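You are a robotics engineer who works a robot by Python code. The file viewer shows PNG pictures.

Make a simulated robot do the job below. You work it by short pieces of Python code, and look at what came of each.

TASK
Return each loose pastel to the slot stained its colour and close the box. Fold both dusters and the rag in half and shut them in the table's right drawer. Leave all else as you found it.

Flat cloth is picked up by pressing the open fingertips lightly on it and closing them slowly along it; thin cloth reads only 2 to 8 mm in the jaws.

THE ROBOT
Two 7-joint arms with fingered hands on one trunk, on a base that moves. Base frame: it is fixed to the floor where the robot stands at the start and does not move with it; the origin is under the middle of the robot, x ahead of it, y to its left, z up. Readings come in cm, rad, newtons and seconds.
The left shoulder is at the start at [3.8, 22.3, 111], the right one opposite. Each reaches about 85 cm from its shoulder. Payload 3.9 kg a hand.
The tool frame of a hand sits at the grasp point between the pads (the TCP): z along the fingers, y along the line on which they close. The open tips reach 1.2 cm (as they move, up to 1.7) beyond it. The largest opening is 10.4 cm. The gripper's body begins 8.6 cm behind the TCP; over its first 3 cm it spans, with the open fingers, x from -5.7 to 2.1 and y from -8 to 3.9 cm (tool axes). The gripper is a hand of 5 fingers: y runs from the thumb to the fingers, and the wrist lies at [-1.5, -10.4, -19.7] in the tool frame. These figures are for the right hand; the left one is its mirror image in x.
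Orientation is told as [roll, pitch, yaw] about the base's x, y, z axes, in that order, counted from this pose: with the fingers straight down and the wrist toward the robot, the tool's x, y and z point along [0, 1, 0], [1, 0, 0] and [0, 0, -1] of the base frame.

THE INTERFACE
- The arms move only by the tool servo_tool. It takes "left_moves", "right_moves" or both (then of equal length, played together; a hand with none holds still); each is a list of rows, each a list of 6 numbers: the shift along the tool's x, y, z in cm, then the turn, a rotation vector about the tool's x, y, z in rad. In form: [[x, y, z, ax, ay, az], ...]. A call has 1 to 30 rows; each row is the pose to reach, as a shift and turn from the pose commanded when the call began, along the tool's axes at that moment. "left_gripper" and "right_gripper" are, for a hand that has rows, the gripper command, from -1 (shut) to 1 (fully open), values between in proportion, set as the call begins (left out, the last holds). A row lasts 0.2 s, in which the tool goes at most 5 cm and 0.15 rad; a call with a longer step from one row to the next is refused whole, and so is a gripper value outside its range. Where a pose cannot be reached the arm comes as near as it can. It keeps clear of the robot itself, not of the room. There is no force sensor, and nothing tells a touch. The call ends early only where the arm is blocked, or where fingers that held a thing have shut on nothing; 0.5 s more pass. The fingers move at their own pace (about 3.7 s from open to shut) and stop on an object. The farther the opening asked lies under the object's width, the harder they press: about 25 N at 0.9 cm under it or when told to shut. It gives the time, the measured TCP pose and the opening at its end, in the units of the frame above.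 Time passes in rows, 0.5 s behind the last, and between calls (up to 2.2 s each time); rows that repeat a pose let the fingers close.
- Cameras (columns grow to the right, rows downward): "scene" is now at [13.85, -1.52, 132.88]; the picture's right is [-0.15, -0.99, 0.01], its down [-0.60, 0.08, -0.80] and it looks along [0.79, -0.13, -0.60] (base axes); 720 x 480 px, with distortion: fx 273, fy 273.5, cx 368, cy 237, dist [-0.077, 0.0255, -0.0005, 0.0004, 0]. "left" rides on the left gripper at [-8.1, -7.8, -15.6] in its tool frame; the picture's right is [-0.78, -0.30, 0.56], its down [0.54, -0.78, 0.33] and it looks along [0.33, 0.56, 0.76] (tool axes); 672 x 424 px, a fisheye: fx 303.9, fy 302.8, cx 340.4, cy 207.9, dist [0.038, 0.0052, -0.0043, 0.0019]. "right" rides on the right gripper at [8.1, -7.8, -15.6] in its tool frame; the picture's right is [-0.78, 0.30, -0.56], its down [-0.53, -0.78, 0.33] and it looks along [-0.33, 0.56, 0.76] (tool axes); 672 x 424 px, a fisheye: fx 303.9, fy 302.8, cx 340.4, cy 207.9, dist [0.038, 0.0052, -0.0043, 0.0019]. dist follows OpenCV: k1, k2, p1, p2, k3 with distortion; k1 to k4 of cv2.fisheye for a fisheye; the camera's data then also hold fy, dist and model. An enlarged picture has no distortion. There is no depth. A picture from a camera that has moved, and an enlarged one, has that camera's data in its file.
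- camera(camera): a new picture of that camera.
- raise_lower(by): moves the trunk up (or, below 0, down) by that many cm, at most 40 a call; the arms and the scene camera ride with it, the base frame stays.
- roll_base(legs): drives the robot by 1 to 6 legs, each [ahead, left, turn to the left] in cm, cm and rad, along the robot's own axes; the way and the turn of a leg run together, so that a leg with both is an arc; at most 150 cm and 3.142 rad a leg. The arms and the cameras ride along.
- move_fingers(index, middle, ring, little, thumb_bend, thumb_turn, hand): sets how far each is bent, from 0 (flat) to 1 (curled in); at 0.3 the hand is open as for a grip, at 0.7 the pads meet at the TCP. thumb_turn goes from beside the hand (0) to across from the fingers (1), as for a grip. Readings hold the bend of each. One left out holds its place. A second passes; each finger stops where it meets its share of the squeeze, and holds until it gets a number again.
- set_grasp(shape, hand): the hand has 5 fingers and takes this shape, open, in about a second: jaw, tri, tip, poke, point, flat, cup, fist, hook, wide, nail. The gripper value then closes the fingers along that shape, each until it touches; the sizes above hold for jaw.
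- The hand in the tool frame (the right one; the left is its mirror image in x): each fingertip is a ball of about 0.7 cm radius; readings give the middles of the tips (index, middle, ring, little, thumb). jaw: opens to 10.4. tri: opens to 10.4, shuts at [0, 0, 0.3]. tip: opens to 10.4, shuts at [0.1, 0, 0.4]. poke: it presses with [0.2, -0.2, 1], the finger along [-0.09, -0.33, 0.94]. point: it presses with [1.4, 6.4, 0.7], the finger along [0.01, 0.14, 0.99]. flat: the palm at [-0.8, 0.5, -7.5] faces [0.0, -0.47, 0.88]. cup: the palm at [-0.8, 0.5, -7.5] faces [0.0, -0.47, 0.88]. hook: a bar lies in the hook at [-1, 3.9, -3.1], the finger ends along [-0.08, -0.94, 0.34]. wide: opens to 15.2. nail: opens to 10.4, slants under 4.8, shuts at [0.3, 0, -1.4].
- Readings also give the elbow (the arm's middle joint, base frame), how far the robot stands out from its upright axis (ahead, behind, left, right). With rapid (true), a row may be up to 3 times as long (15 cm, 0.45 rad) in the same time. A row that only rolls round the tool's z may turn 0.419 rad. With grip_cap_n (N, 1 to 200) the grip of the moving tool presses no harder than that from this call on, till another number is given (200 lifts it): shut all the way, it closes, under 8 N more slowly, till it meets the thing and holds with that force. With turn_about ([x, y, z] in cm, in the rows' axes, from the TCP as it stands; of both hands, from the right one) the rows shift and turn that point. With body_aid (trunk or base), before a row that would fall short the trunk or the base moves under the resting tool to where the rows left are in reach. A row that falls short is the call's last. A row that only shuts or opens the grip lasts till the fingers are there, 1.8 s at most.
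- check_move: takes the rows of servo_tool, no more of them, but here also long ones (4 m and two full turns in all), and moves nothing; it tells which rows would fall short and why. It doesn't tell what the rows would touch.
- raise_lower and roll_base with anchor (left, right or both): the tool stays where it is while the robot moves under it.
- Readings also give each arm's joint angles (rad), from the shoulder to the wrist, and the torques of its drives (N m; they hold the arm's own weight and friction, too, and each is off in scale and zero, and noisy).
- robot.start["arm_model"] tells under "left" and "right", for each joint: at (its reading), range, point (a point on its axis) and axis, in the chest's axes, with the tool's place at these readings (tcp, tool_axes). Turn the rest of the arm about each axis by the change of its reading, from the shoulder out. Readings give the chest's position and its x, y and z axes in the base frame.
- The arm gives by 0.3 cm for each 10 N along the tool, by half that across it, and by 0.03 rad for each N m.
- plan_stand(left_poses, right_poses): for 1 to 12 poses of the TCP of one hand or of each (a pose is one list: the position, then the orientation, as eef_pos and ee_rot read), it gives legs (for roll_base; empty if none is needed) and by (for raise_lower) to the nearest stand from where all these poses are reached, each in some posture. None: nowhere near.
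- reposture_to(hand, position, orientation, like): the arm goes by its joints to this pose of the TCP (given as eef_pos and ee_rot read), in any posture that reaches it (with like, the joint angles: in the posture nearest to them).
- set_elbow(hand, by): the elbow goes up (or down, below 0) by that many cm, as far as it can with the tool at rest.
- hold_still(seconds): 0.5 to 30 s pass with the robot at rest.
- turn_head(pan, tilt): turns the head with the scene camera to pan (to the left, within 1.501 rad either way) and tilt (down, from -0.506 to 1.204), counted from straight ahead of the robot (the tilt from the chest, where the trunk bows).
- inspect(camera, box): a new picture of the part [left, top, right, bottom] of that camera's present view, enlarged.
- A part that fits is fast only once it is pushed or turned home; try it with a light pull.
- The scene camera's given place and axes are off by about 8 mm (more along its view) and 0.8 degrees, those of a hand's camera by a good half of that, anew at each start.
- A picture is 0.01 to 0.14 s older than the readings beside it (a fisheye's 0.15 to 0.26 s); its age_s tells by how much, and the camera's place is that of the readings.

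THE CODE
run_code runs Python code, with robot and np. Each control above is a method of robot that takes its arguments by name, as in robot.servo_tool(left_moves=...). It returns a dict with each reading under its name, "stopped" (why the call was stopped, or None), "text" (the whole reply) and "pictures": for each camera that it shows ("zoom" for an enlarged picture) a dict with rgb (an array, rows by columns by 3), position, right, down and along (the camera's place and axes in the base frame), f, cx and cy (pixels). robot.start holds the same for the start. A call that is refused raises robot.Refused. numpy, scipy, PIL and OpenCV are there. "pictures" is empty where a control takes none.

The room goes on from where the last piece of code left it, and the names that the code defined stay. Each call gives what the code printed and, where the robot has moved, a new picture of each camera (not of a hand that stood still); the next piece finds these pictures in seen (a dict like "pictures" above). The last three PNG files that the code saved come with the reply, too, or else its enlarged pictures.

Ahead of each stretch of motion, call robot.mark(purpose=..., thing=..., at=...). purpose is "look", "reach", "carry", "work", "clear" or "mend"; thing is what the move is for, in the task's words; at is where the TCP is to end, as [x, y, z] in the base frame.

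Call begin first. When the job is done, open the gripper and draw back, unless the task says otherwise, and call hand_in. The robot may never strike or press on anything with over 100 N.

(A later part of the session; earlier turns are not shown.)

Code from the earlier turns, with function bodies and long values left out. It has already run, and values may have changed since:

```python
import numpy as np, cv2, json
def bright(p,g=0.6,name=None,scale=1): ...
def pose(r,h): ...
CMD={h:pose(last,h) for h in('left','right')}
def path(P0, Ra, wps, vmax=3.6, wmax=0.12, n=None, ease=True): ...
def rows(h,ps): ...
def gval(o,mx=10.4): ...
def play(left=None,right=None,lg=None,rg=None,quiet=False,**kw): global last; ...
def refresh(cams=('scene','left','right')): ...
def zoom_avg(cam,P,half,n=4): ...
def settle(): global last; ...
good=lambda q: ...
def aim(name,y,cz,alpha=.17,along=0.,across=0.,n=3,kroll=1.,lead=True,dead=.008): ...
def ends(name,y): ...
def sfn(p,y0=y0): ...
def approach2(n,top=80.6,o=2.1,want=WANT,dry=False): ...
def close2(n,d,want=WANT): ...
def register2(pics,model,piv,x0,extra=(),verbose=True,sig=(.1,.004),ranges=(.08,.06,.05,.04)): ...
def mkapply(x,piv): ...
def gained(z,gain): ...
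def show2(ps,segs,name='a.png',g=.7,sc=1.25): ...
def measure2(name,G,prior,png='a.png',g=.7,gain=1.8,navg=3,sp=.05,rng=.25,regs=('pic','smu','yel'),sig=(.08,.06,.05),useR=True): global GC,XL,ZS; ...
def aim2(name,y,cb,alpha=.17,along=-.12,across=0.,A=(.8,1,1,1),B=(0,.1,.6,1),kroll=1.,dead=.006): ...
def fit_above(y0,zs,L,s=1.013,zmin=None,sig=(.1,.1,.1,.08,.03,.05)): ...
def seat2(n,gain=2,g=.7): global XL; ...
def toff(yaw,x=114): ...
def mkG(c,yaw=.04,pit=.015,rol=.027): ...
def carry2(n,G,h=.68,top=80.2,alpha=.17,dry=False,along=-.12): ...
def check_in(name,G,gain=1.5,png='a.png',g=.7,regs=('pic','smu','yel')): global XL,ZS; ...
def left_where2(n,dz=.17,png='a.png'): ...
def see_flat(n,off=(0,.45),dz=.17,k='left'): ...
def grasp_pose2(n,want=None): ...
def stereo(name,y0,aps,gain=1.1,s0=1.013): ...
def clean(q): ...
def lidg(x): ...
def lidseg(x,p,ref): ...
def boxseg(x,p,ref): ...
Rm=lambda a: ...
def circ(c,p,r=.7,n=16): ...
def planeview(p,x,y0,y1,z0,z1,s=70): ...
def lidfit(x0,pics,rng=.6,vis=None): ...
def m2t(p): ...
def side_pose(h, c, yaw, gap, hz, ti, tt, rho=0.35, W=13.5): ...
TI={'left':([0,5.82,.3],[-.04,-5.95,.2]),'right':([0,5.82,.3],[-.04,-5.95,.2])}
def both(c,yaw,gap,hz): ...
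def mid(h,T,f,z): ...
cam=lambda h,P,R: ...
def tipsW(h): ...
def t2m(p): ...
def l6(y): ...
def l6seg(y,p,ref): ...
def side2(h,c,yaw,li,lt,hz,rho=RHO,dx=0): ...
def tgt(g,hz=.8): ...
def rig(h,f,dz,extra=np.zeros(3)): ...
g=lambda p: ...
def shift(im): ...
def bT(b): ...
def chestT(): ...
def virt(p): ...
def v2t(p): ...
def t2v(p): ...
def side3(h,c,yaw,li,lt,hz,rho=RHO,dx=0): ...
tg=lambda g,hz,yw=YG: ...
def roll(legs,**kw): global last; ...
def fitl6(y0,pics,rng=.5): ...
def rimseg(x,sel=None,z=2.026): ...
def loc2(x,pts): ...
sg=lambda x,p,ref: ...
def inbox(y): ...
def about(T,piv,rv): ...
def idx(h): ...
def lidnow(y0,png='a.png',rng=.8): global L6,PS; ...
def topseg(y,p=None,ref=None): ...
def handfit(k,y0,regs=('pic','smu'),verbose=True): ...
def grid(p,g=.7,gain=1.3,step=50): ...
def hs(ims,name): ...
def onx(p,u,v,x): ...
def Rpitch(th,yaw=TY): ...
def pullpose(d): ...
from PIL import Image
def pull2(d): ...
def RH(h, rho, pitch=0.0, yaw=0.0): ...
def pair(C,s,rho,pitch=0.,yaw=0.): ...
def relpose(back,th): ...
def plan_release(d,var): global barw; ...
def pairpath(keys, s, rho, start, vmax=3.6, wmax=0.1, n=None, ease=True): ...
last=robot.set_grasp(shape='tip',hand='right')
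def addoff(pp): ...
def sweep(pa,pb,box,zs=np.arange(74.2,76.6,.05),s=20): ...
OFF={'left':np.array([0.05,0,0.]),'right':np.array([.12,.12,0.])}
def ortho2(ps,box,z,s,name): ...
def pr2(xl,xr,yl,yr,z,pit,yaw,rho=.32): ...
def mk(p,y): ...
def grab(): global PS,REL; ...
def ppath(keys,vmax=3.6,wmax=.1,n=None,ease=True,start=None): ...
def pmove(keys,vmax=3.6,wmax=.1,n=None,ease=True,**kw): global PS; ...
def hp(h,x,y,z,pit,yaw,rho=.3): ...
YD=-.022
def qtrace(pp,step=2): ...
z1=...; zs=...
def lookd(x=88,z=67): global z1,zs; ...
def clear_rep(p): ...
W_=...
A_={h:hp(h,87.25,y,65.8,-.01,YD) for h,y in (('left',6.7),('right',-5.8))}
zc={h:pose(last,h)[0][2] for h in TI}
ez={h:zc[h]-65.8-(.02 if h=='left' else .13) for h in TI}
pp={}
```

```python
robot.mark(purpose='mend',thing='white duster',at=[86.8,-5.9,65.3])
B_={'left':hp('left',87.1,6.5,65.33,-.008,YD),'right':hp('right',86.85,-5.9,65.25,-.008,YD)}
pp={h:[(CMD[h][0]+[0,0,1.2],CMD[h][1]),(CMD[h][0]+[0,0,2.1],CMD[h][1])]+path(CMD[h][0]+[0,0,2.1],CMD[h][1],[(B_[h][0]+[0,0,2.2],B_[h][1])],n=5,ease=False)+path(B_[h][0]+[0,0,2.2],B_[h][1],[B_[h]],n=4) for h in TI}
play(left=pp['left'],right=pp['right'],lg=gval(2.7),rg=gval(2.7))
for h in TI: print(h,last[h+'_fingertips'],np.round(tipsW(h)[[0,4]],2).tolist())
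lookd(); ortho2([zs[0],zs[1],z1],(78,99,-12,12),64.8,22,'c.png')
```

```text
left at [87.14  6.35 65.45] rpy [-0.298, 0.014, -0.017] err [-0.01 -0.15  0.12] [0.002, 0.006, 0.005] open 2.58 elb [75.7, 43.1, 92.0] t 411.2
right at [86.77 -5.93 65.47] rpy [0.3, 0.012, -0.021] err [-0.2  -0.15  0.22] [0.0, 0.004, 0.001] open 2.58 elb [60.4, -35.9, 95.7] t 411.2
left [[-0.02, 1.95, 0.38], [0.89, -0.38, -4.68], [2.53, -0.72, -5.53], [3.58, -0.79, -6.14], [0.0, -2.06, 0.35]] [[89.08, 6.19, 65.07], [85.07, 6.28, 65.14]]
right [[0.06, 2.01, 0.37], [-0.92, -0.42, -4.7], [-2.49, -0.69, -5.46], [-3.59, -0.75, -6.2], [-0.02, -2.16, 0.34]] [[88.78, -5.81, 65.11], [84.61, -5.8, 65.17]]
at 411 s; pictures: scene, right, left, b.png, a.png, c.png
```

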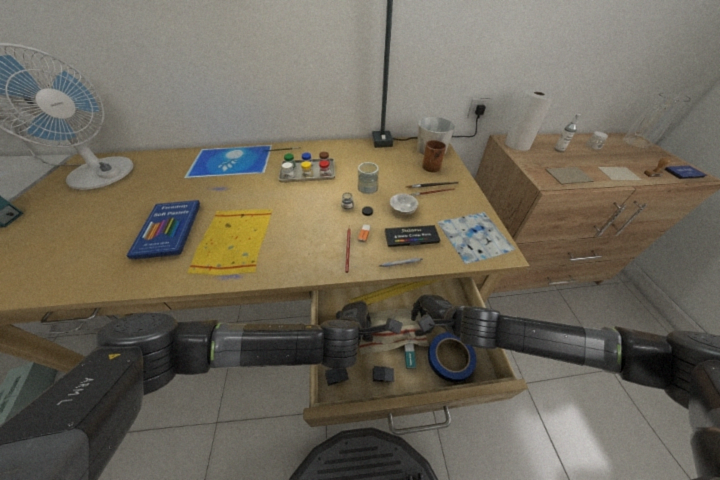

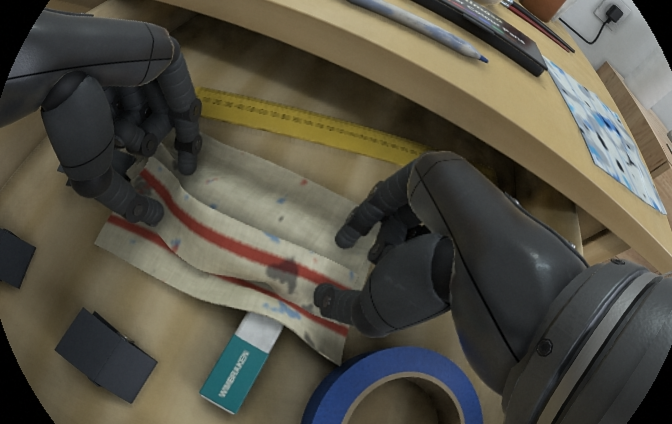

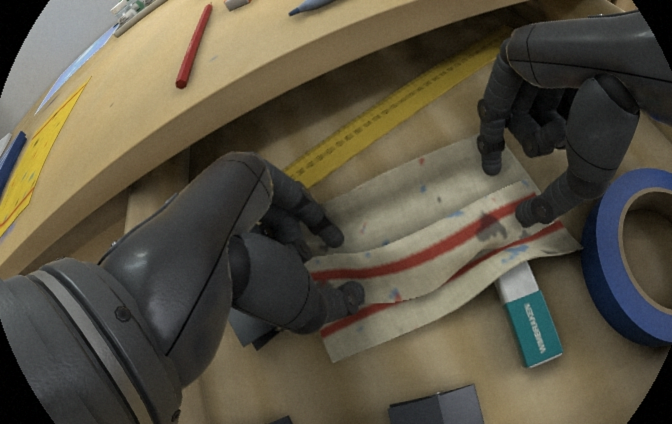

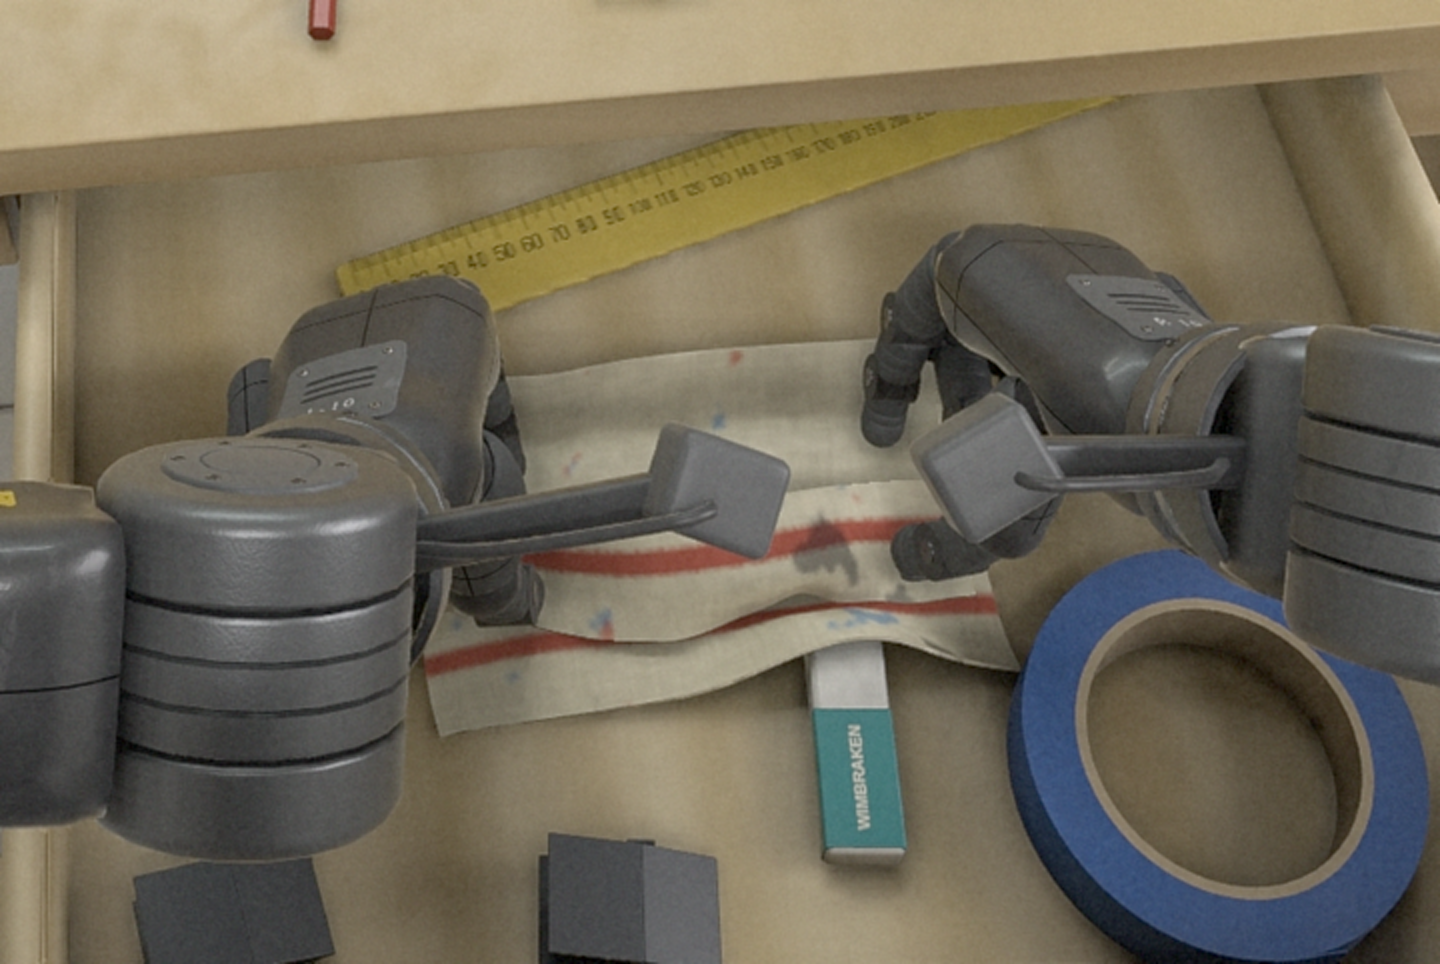

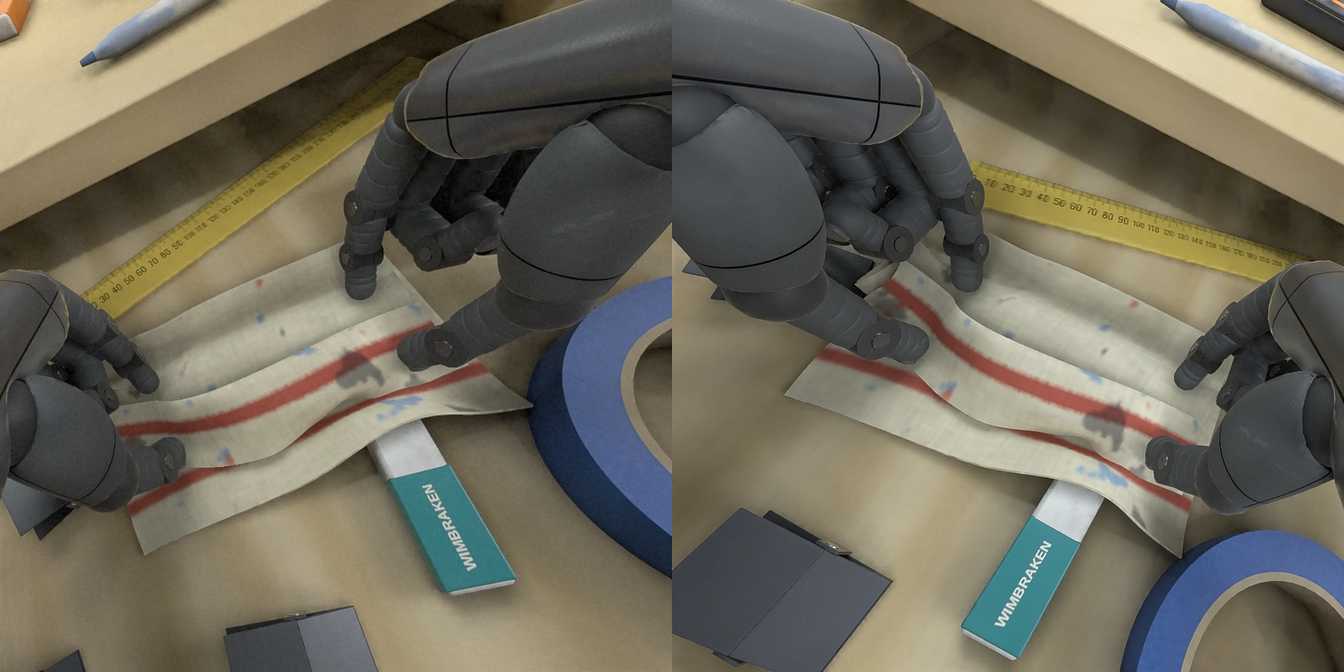

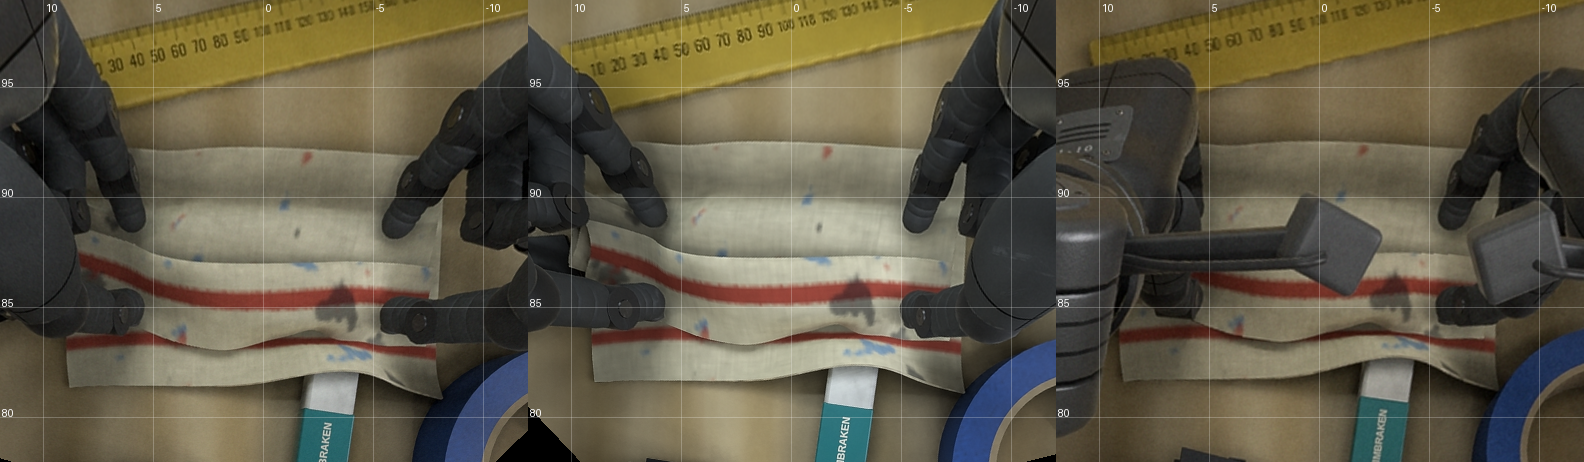

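```python
free={'left':.08,'right':.18}; zc={h:B_[h][0][2] for h in TI}
tq1={h:np.array(last[h+'_joint torques']) for h in TI}
for it in range(3):
    ez={h:pose(last,h)[0][2]-zc[h]-free[h] for h in TI}
    if min(ez.values())>=.17: break
    for h in TI:
        if ez[h]<.17: zc[h]-=.3
    play(left=[(np.r_[B_['left'][0][:2],zc['left']],B_['left'][1])],right=[(np.r_[B_['right'][0][:2],zc['right']],B_['right'][1])])
    for h in TI: print(h,np.round(np.array(last[h+'_joint torques'])-tq1[h],2))
ez={h:pose(last,h)[0][2]-zc[h]-free[h] for h in TI}; print(zc,ez)
if min(ez.values())>=.15:
    pp={}
    for h in TI:
        z0=zc[h]+ez[h]-.27
        a=(np.r_[B_[h][0][:2],z0],B_[h][1]); b=(np.r_[B_[h][0][:2]+[-.1,0],z0-.03],B_[h][1])
        pp[h]=[a]+path(*a,[b],n=8,ease=False)
    play(left=pp['left'],right=pp['right'],lg=gval(7.2),rg=gval(7.0))
    for h in TI: print(h,last[h+'_fingertips'],np.round(tipsW(h)[[0,4]],2).tolist())
lookd(); ortho2([zs[0],zs[1],z1],(78,99,-12,12),64.6,22,'c.png')
```

```text
left at [87.12  6.39 65.4 ] rpy [-0.298, 0.012, -0.019] err [-0.03 -0.11  0.37] [0.002, 0.004, 0.003] open 2.69 elb [75.7, 43.1, 91.9] t 411.6
right at [86.77 -5.92 65.39] rpy [0.299, 0.011, -0.021] err [-0.2  -0.14  0.44] [-0.001, 0.003, 0.001] open 2.58 elb [60.4, -35.8, 95.7] t 411.6
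left [-2.05  0.33 -0.77 -0.78  0.18  0.03 -0.08]
right [-2.1  -1.35 -1.13 -1.22  0.17 -0.04 -0.03]
{'left': np.float64(65.03), 'right': np.float64(64.95)} {'left': np.float64(0.29000000000000453), 'right': np.float64(0.25999999999999773)}
left at [87.14  6.42 65.35] rpy [-0.299, 0.005, -0.017] err [ 0.09 -0.08  0.33] [0.001, -0.003, 0.005] open 5.54 elb [75.6, 43.1, 91.8] t 415.3
right at [86.71 -5.94 65.33] rpy [0.3, 0.005, -0.021] err [-0.16 -0.16  0.42] [-0.0, -0.003, 0.001] open 7.07 elb [60.3, -35.9, 95.6] t 415.3
left [[-0.04, 3.61, 0.42], [0.91, -0.38, -4.75], [2.5, -0.65, -5.74], [3.65, -0.8, -6.27], [0.0, -3.35, 0.31]] [[90.74, 6.2, 64.94], [83.79, 6.39, 65.07]]
right [[0.01, 4.23, 0.42], [-0.92, -0.42, -4.7], [-2.49, -0.69, -5.46], [-3.59, -0.75, -6.2], [-0.04, -4.33, 0.27]] [[90.94, -5.9, 64.91], [82.38, -5.81, 65.08]]
at 415 s; pictures: scene, right, left, b.png, a.png, c.png
```

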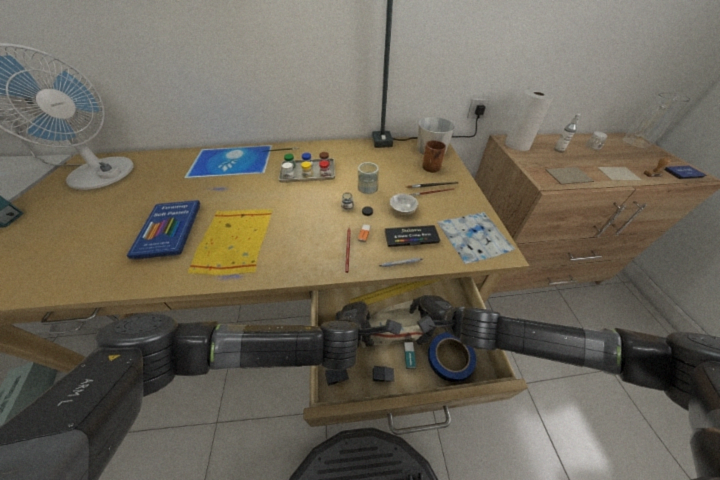

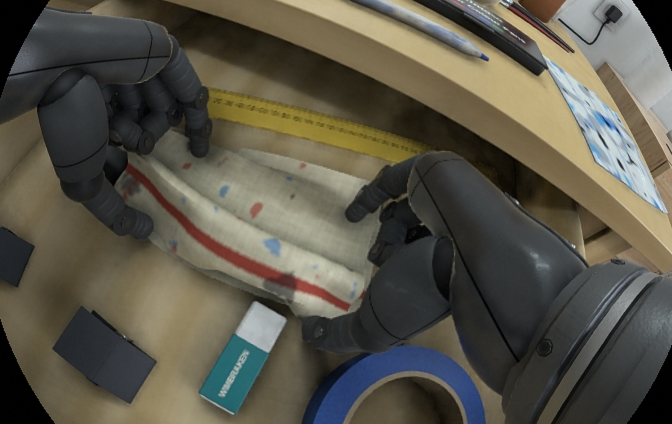

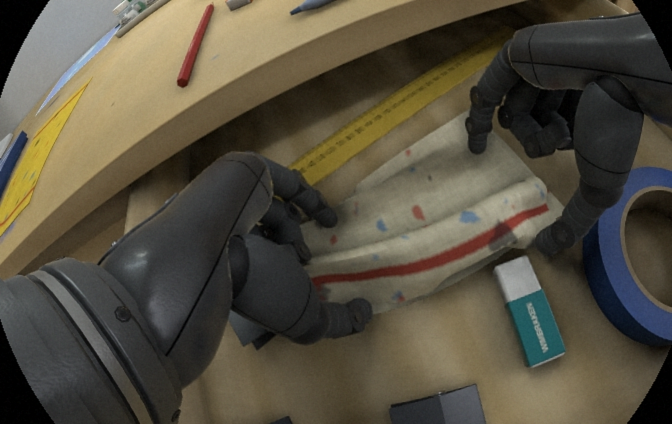

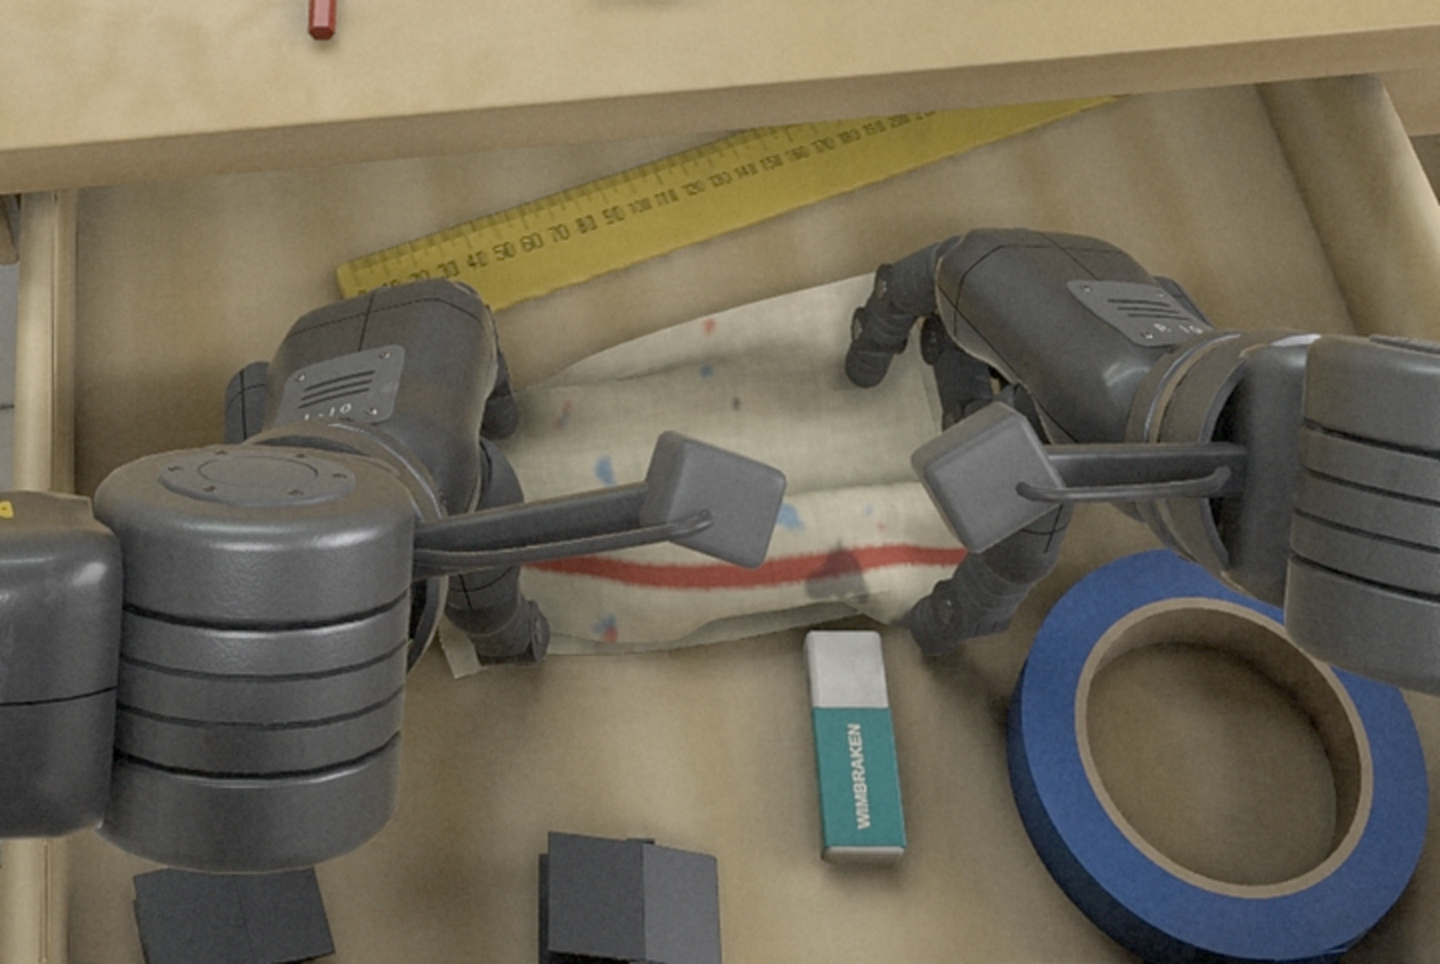

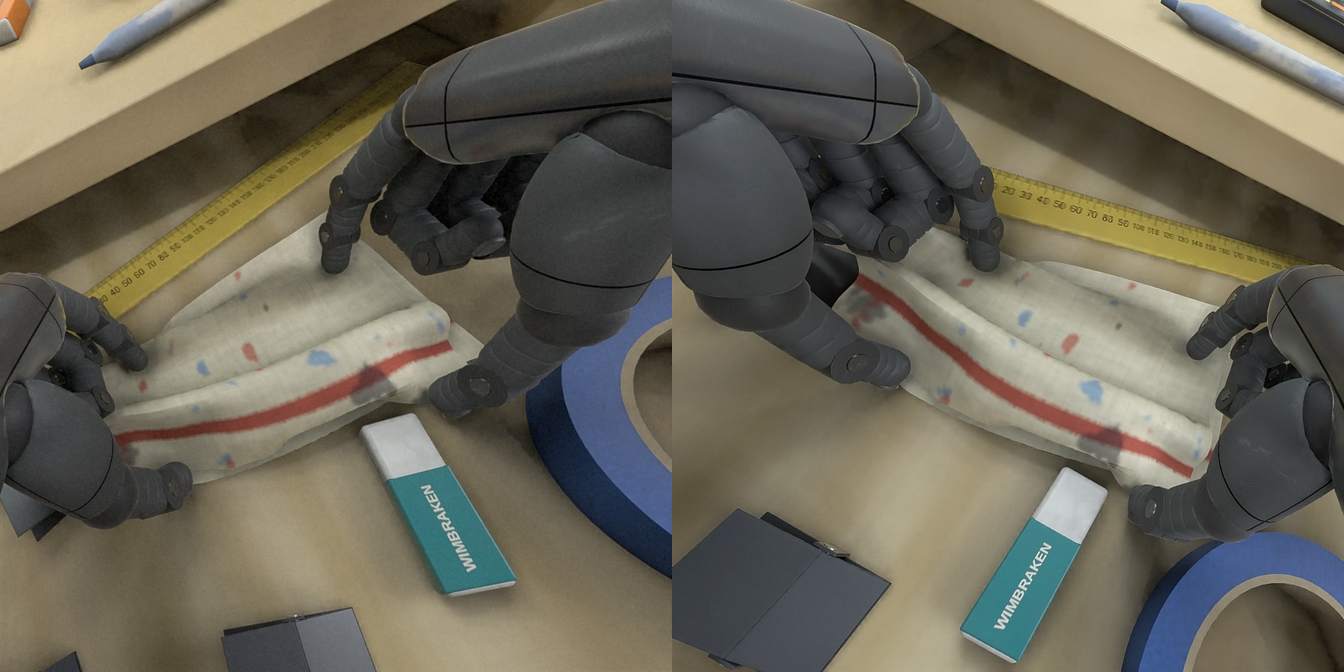

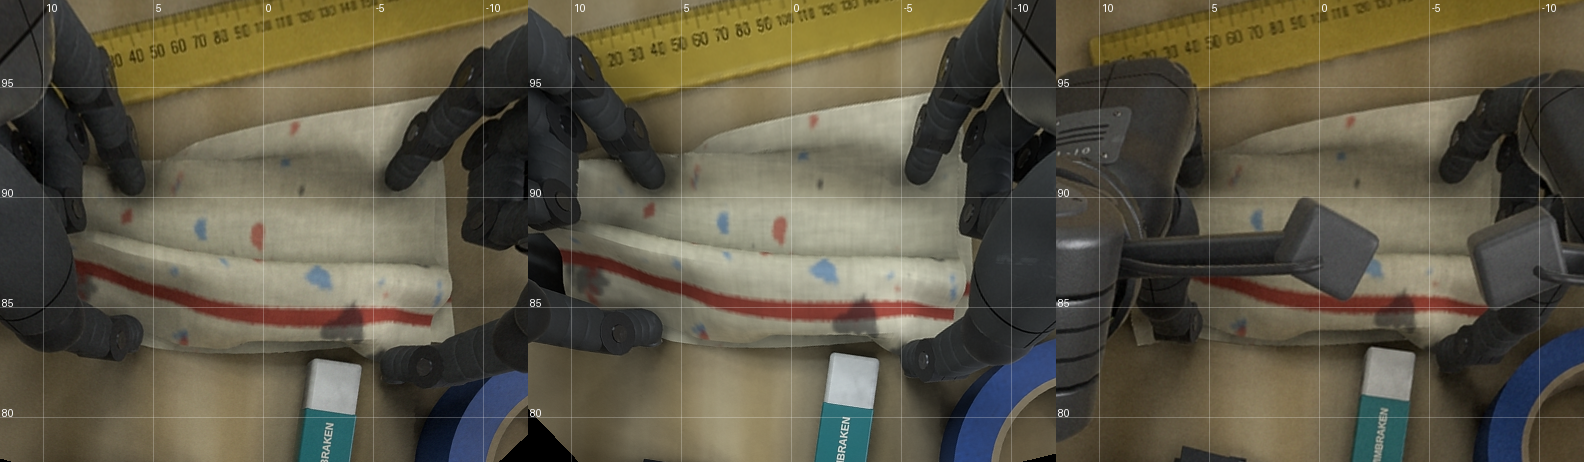

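```python
robot.mark(purpose='clear',thing='white duster',at=[92,0,84])
H_={'left':hp('left',92.3,13.5,84,0,-.05),'right':hp('right',91.7,0,84,0,-.05)}
pp={h:path(*CMD[h],[(CMD[h][0]+[0,0,4.5],CMD[h][1]),(CMD[h][0]+[1,1.5,12.5],CMD[h][1]),H_[h]],n=11) for h in TI}
play(left=pp['left'],right=pp['right'])
settle(); lookd(); ortho2([zs[0],zs[1],z1],(78,99,-12,12),64.8,22,'c.png')
```

```text
left at [92.32 13.37 84.09] rpy [-0.297, 0.0, -0.047] err [-0.03 -0.13  0.09] [0.003, -0.0, 0.003] open 7.21 elb [77.6, 51.1, 102.5] t 418.7
right at [91.66 -0.08 84.07] rpy [0.298, 0.007, -0.045] err [-0.16 -0.2   0.07] [-0.002, 0.007, 0.005] open 7.14 elb [67.8, -34.09, 101.3] t 418.7
at 419 s; pictures: scene, right, left, b.png, a.png, c.png
```

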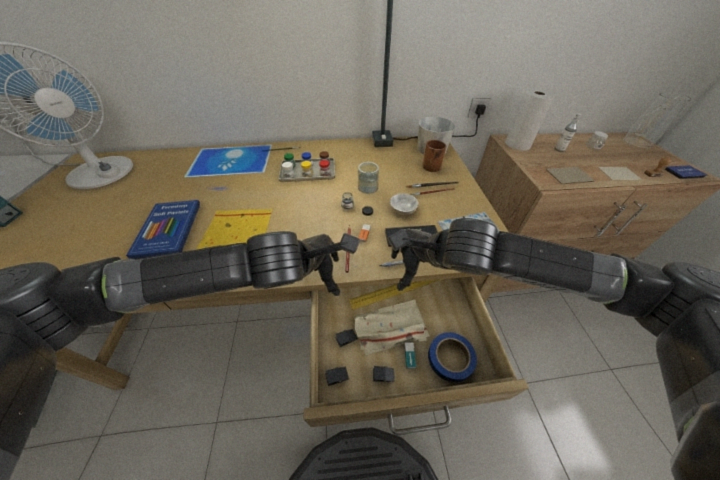

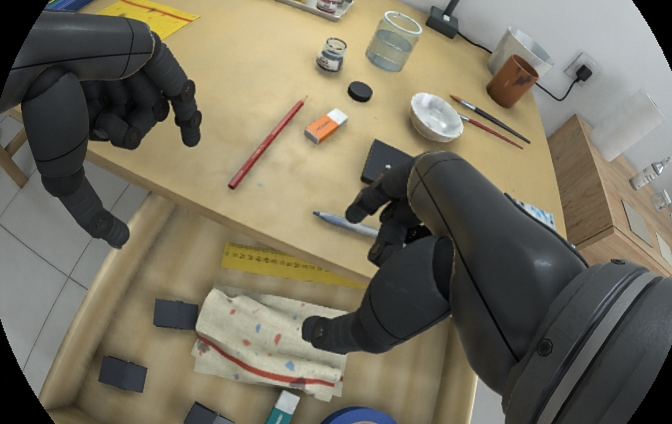

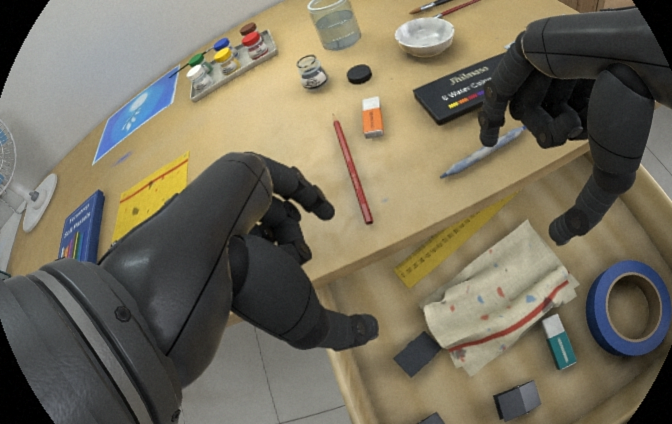

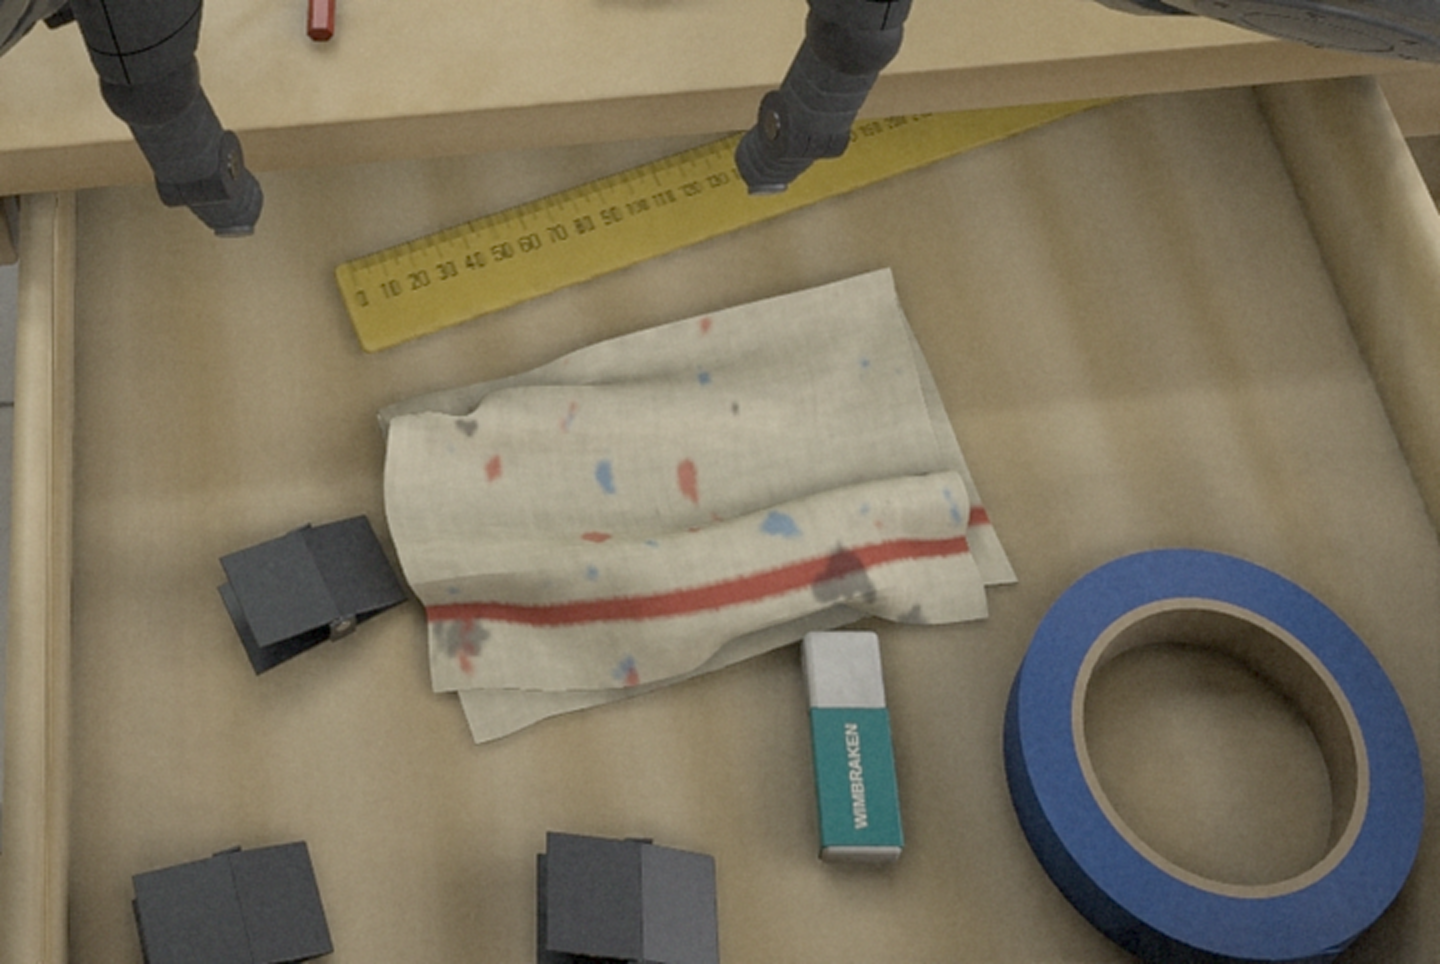

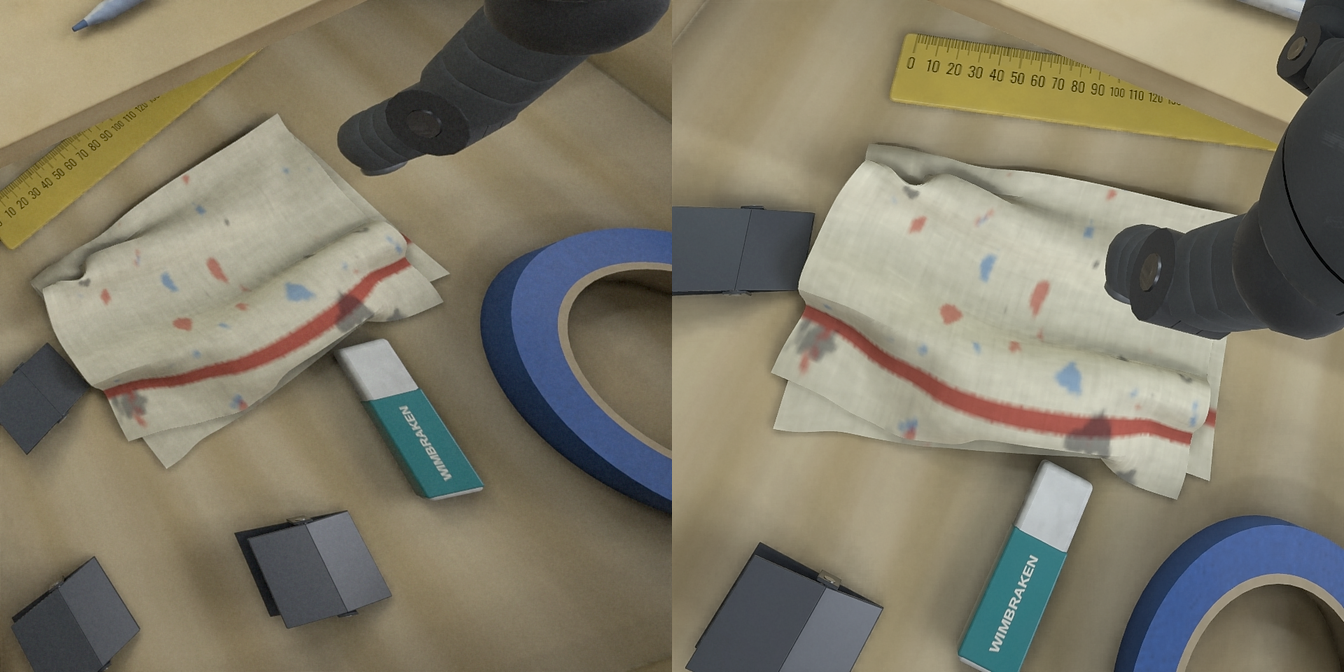

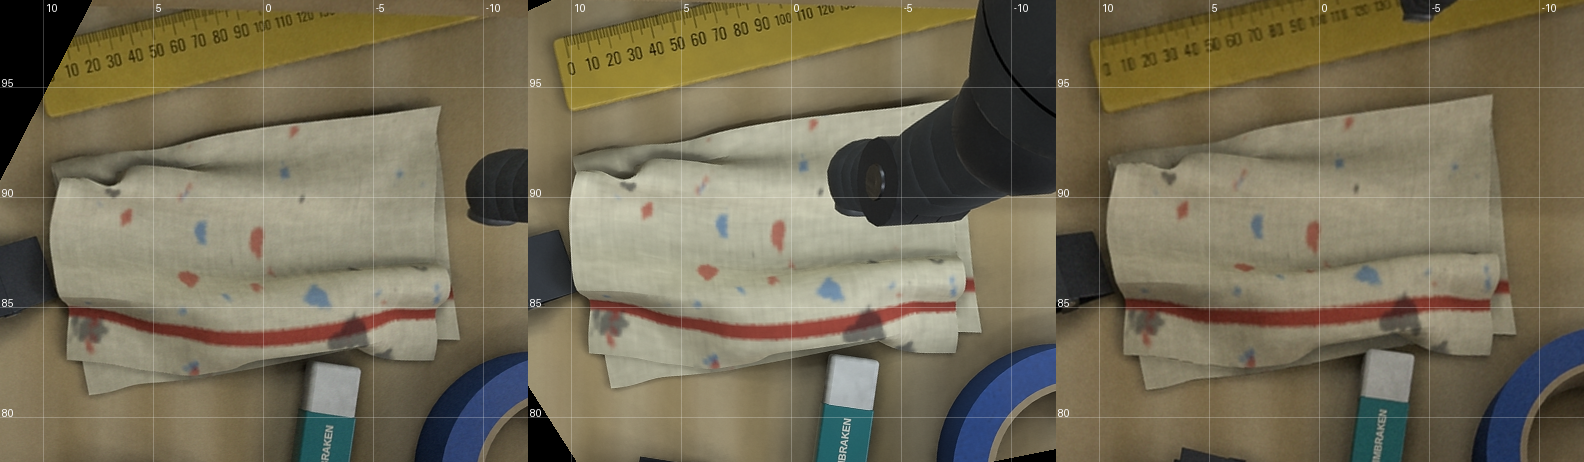

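```python
robot.mark(purpose='reach',thing='yellow duster',at=[114,35,79.5])
roll([[-.3,19,0]])
YC=np.array([115.2,41.6,0]); YY=-.085
H_={h:(P+OFF[h],R) for h,(P,R) in pair(YC+[0,0,79.8],13.2,.31,0,YY).items()}
pp={h:path(*CMD[h],[H_[h]],n=11) for h in TI}
t=robot.check_move(left_moves=rows('left',pp['left']+[(H_['left'][0]-[0,0,4],H_['left'][1])]),right_moves=rows('right',pp['right']+[(H_['right'][0]-[0,0,4],H_['right'][1])]))['text'].split('\n')[0]; print(t)
if t.startswith('every'):
    play(left=pp['left'],right=pp['right'],lg=gval(2.7),rg=gval(2.7))
    settle(); refresh()
    for h in TI: print(h,last[h+'_fingertips'],np.round(tipsW(h)[[0,4]],2).tolist())
    yl=zoom_avg('left',[114.4,41.6,75.3],15,2); yr=zoom_avg('right',[114.4,41.6,75.3],15,2)
    ortho2([yl,yr],(99,130,28,55),75.2,26,'c.png')
```

```text
left [92.84 32.66 84.03] err [-0.04 -0.11  0.03]
right [92.24 19.18 84.11] err [-0.15 -0.2   0.11]
base [46.13, 32.14, -0.041] chest [46.04, 32.06, 111.37] t 421.2 None
every row is in reach
left at [115.75  48.06  79.88] rpy [-0.311, 0.0, -0.079] err [-0.06 -0.12  0.08] [-0.001, 0.0, 0.006] open 2.89 elb [78.7, 69.4, 103.1] t 424.7
right at [114.47  35.01  79.71] rpy [0.307, 0.003, -0.077] err [-0.29 -0.13 -0.09] [-0.003, 0.003, 0.008] open 2.52 elb [80.1, 8.9, 100.5] t 424.7
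left [[0.04, 1.96, 0.42], [0.93, -0.4, -4.67], [2.52, -0.66, -5.49], [3.67, -0.81, -6.1], [-0.08, -2.21, 0.23]] [[117.71, 47.82, 79.48], [113.55, 48.09, 79.7]]
right [[-0.03, 1.97, 0.39], [-0.92, -0.42, -4.7], [-2.49, -0.69, -5.46], [-3.64, -0.79, -6.16], [0.04, -2.13, 0.29]] [[116.45, 34.94, 79.31], [112.37, 35.29, 79.44]]
at 425 s; pictures: scene, right, left, c.png
```

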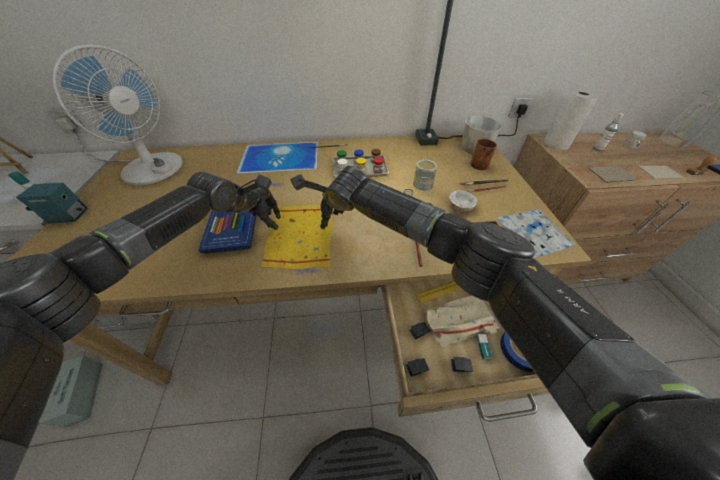

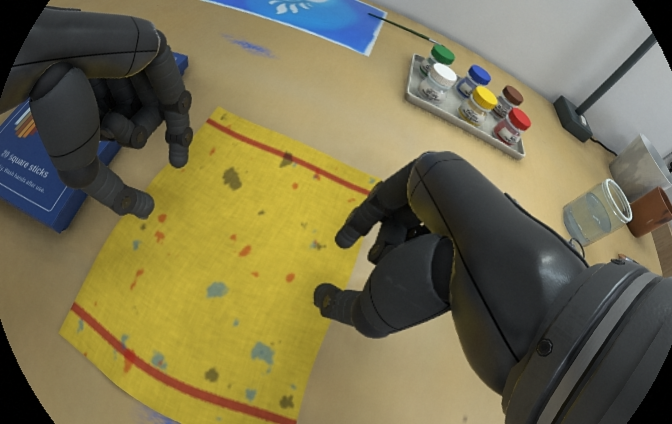

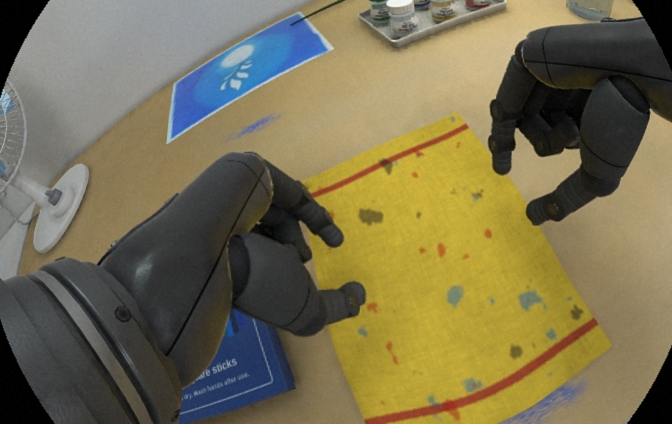

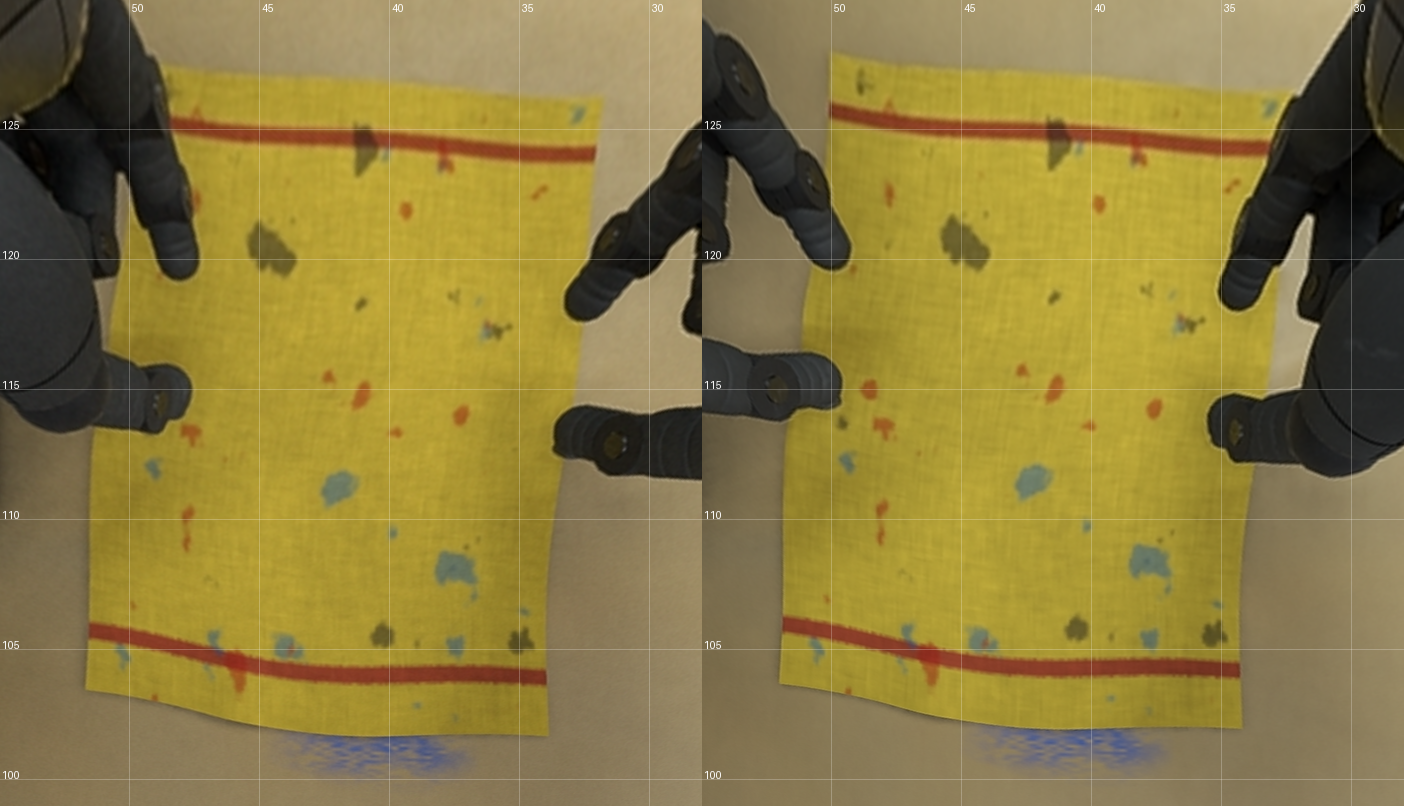

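```python
OFF={'left':np.array([.06,.12,0.]),'right':np.array([.27,.13,0.])}
A_={'left':hp('left',116.05,48.4,75.85,-.012,-.094,.31),'right':hp('right',114.8,35.3,75.97,-.012,-.094,.31)}
pp={h:path(*CMD[h],[A_[h]],n=5) for h in TI}
play(left=pp['left'],right=pp['right'],lg=gval(3.2),rg=gval(3.1))
for h in TI: print(h,last[h+'_fingertips'],np.round(tipsW(h)[[0,4]],2).tolist())
A2={h:(A_[h][0]+[0,0,.04],A_[h][1]) for h in TI}
play(left=[A2['left']]*2,right=[A2['right']]*2,lg=-1,rg=-1,grip_cap_n=7.5)
for h in TI: print(h,last[h+'_fingertips'],np.round(tipsW(h)[[0,4]],2).tolist())
refresh()
zs=[zoom_avg('left',A_['right'][0],4,1),zoom_avg('right',A_['left'][0],4,1)]
hs([bright(z,.8) for z in zs],'a.png')
z1=zoom_avg('scene',[115,42,76],11,2)
Image.fromarray(bright(z1,.7,scale=2)).save('b.png')
c1=zoom_avg('left',[114.4,41.6,75.3],14,1); c2=zoom_avg('right',[114.4,41.6,75.3],14,1)
ortho2([c1,c2],(99,130,28,55),75.2,26,'c.png')
```

```text
left at [116.05  48.46  76.23] rpy [-0.305, 0.009, -0.092] err [-0.06 -0.06  0.38] [0.005, -0.003, 0.002] open 3.37 elb [79.0, 67.8, 101.6] t 426.6
right at [114.73  35.21  76.21] rpy [0.309, 0.016, -0.086] err [-0.34 -0.22  0.24] [-0.001, 0.004, 0.008] open 3.03 elb [79.6, 11.0, 99.3] t 426.6
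left [[-0.01, 2.3, 0.42], [0.93, -0.4, -4.67], [2.52, -0.66, -5.49], [3.67, -0.81, -6.1], [0.02, -2.38, 0.29]] [[118.32, 48.11, 75.81], [113.67, 48.61, 75.97]]
right [[-0.02, 2.17, 0.44], [-0.92, -0.42, -4.7], [-2.49, -0.69, -5.46], [-3.64, -0.79, -6.16], [0.02, -2.27, 0.35]] [[116.89, 35.14, 75.75], [112.47, 35.53, 75.92]]
left at [116.05  48.43  76.27] rpy [-0.305, 0.009, -0.092] err [-0.06 -0.09  0.38] [0.005, -0.003, 0.002] open 0.0 elb [79.0, 67.9, 101.6] t 429.4
right at [114.78  35.3   76.27] rpy [0.311, 0.017, -0.085] err [-0.29 -0.13  0.26] [0.001, 0.005, 0.009] open 0.0 elb [79.6, 11.1, 99.4] t 429.4
left [[-0.37, 0.55, 0.55], [0.97, -0.4, -5.4], [2.41, -0.66, -6.22], [3.67, -0.81, -6.71], [-0.23, -0.78, 0.4]] [[116.55, 47.86, 75.85], [115.24, 48.16, 75.96]]
right [[0.1, 0.67, 0.45], [-0.95, -0.46, -5.55], [-2.46, -0.66, -6.28], [-3.65, -0.66, -6.96], [-0.01, -0.75, 0.35]] [[115.46, 35.48, 75.86], [114.04, 35.46, 75.95]]
at 429 s; pictures: scene, right, left, a.png, b.png, c.png
```

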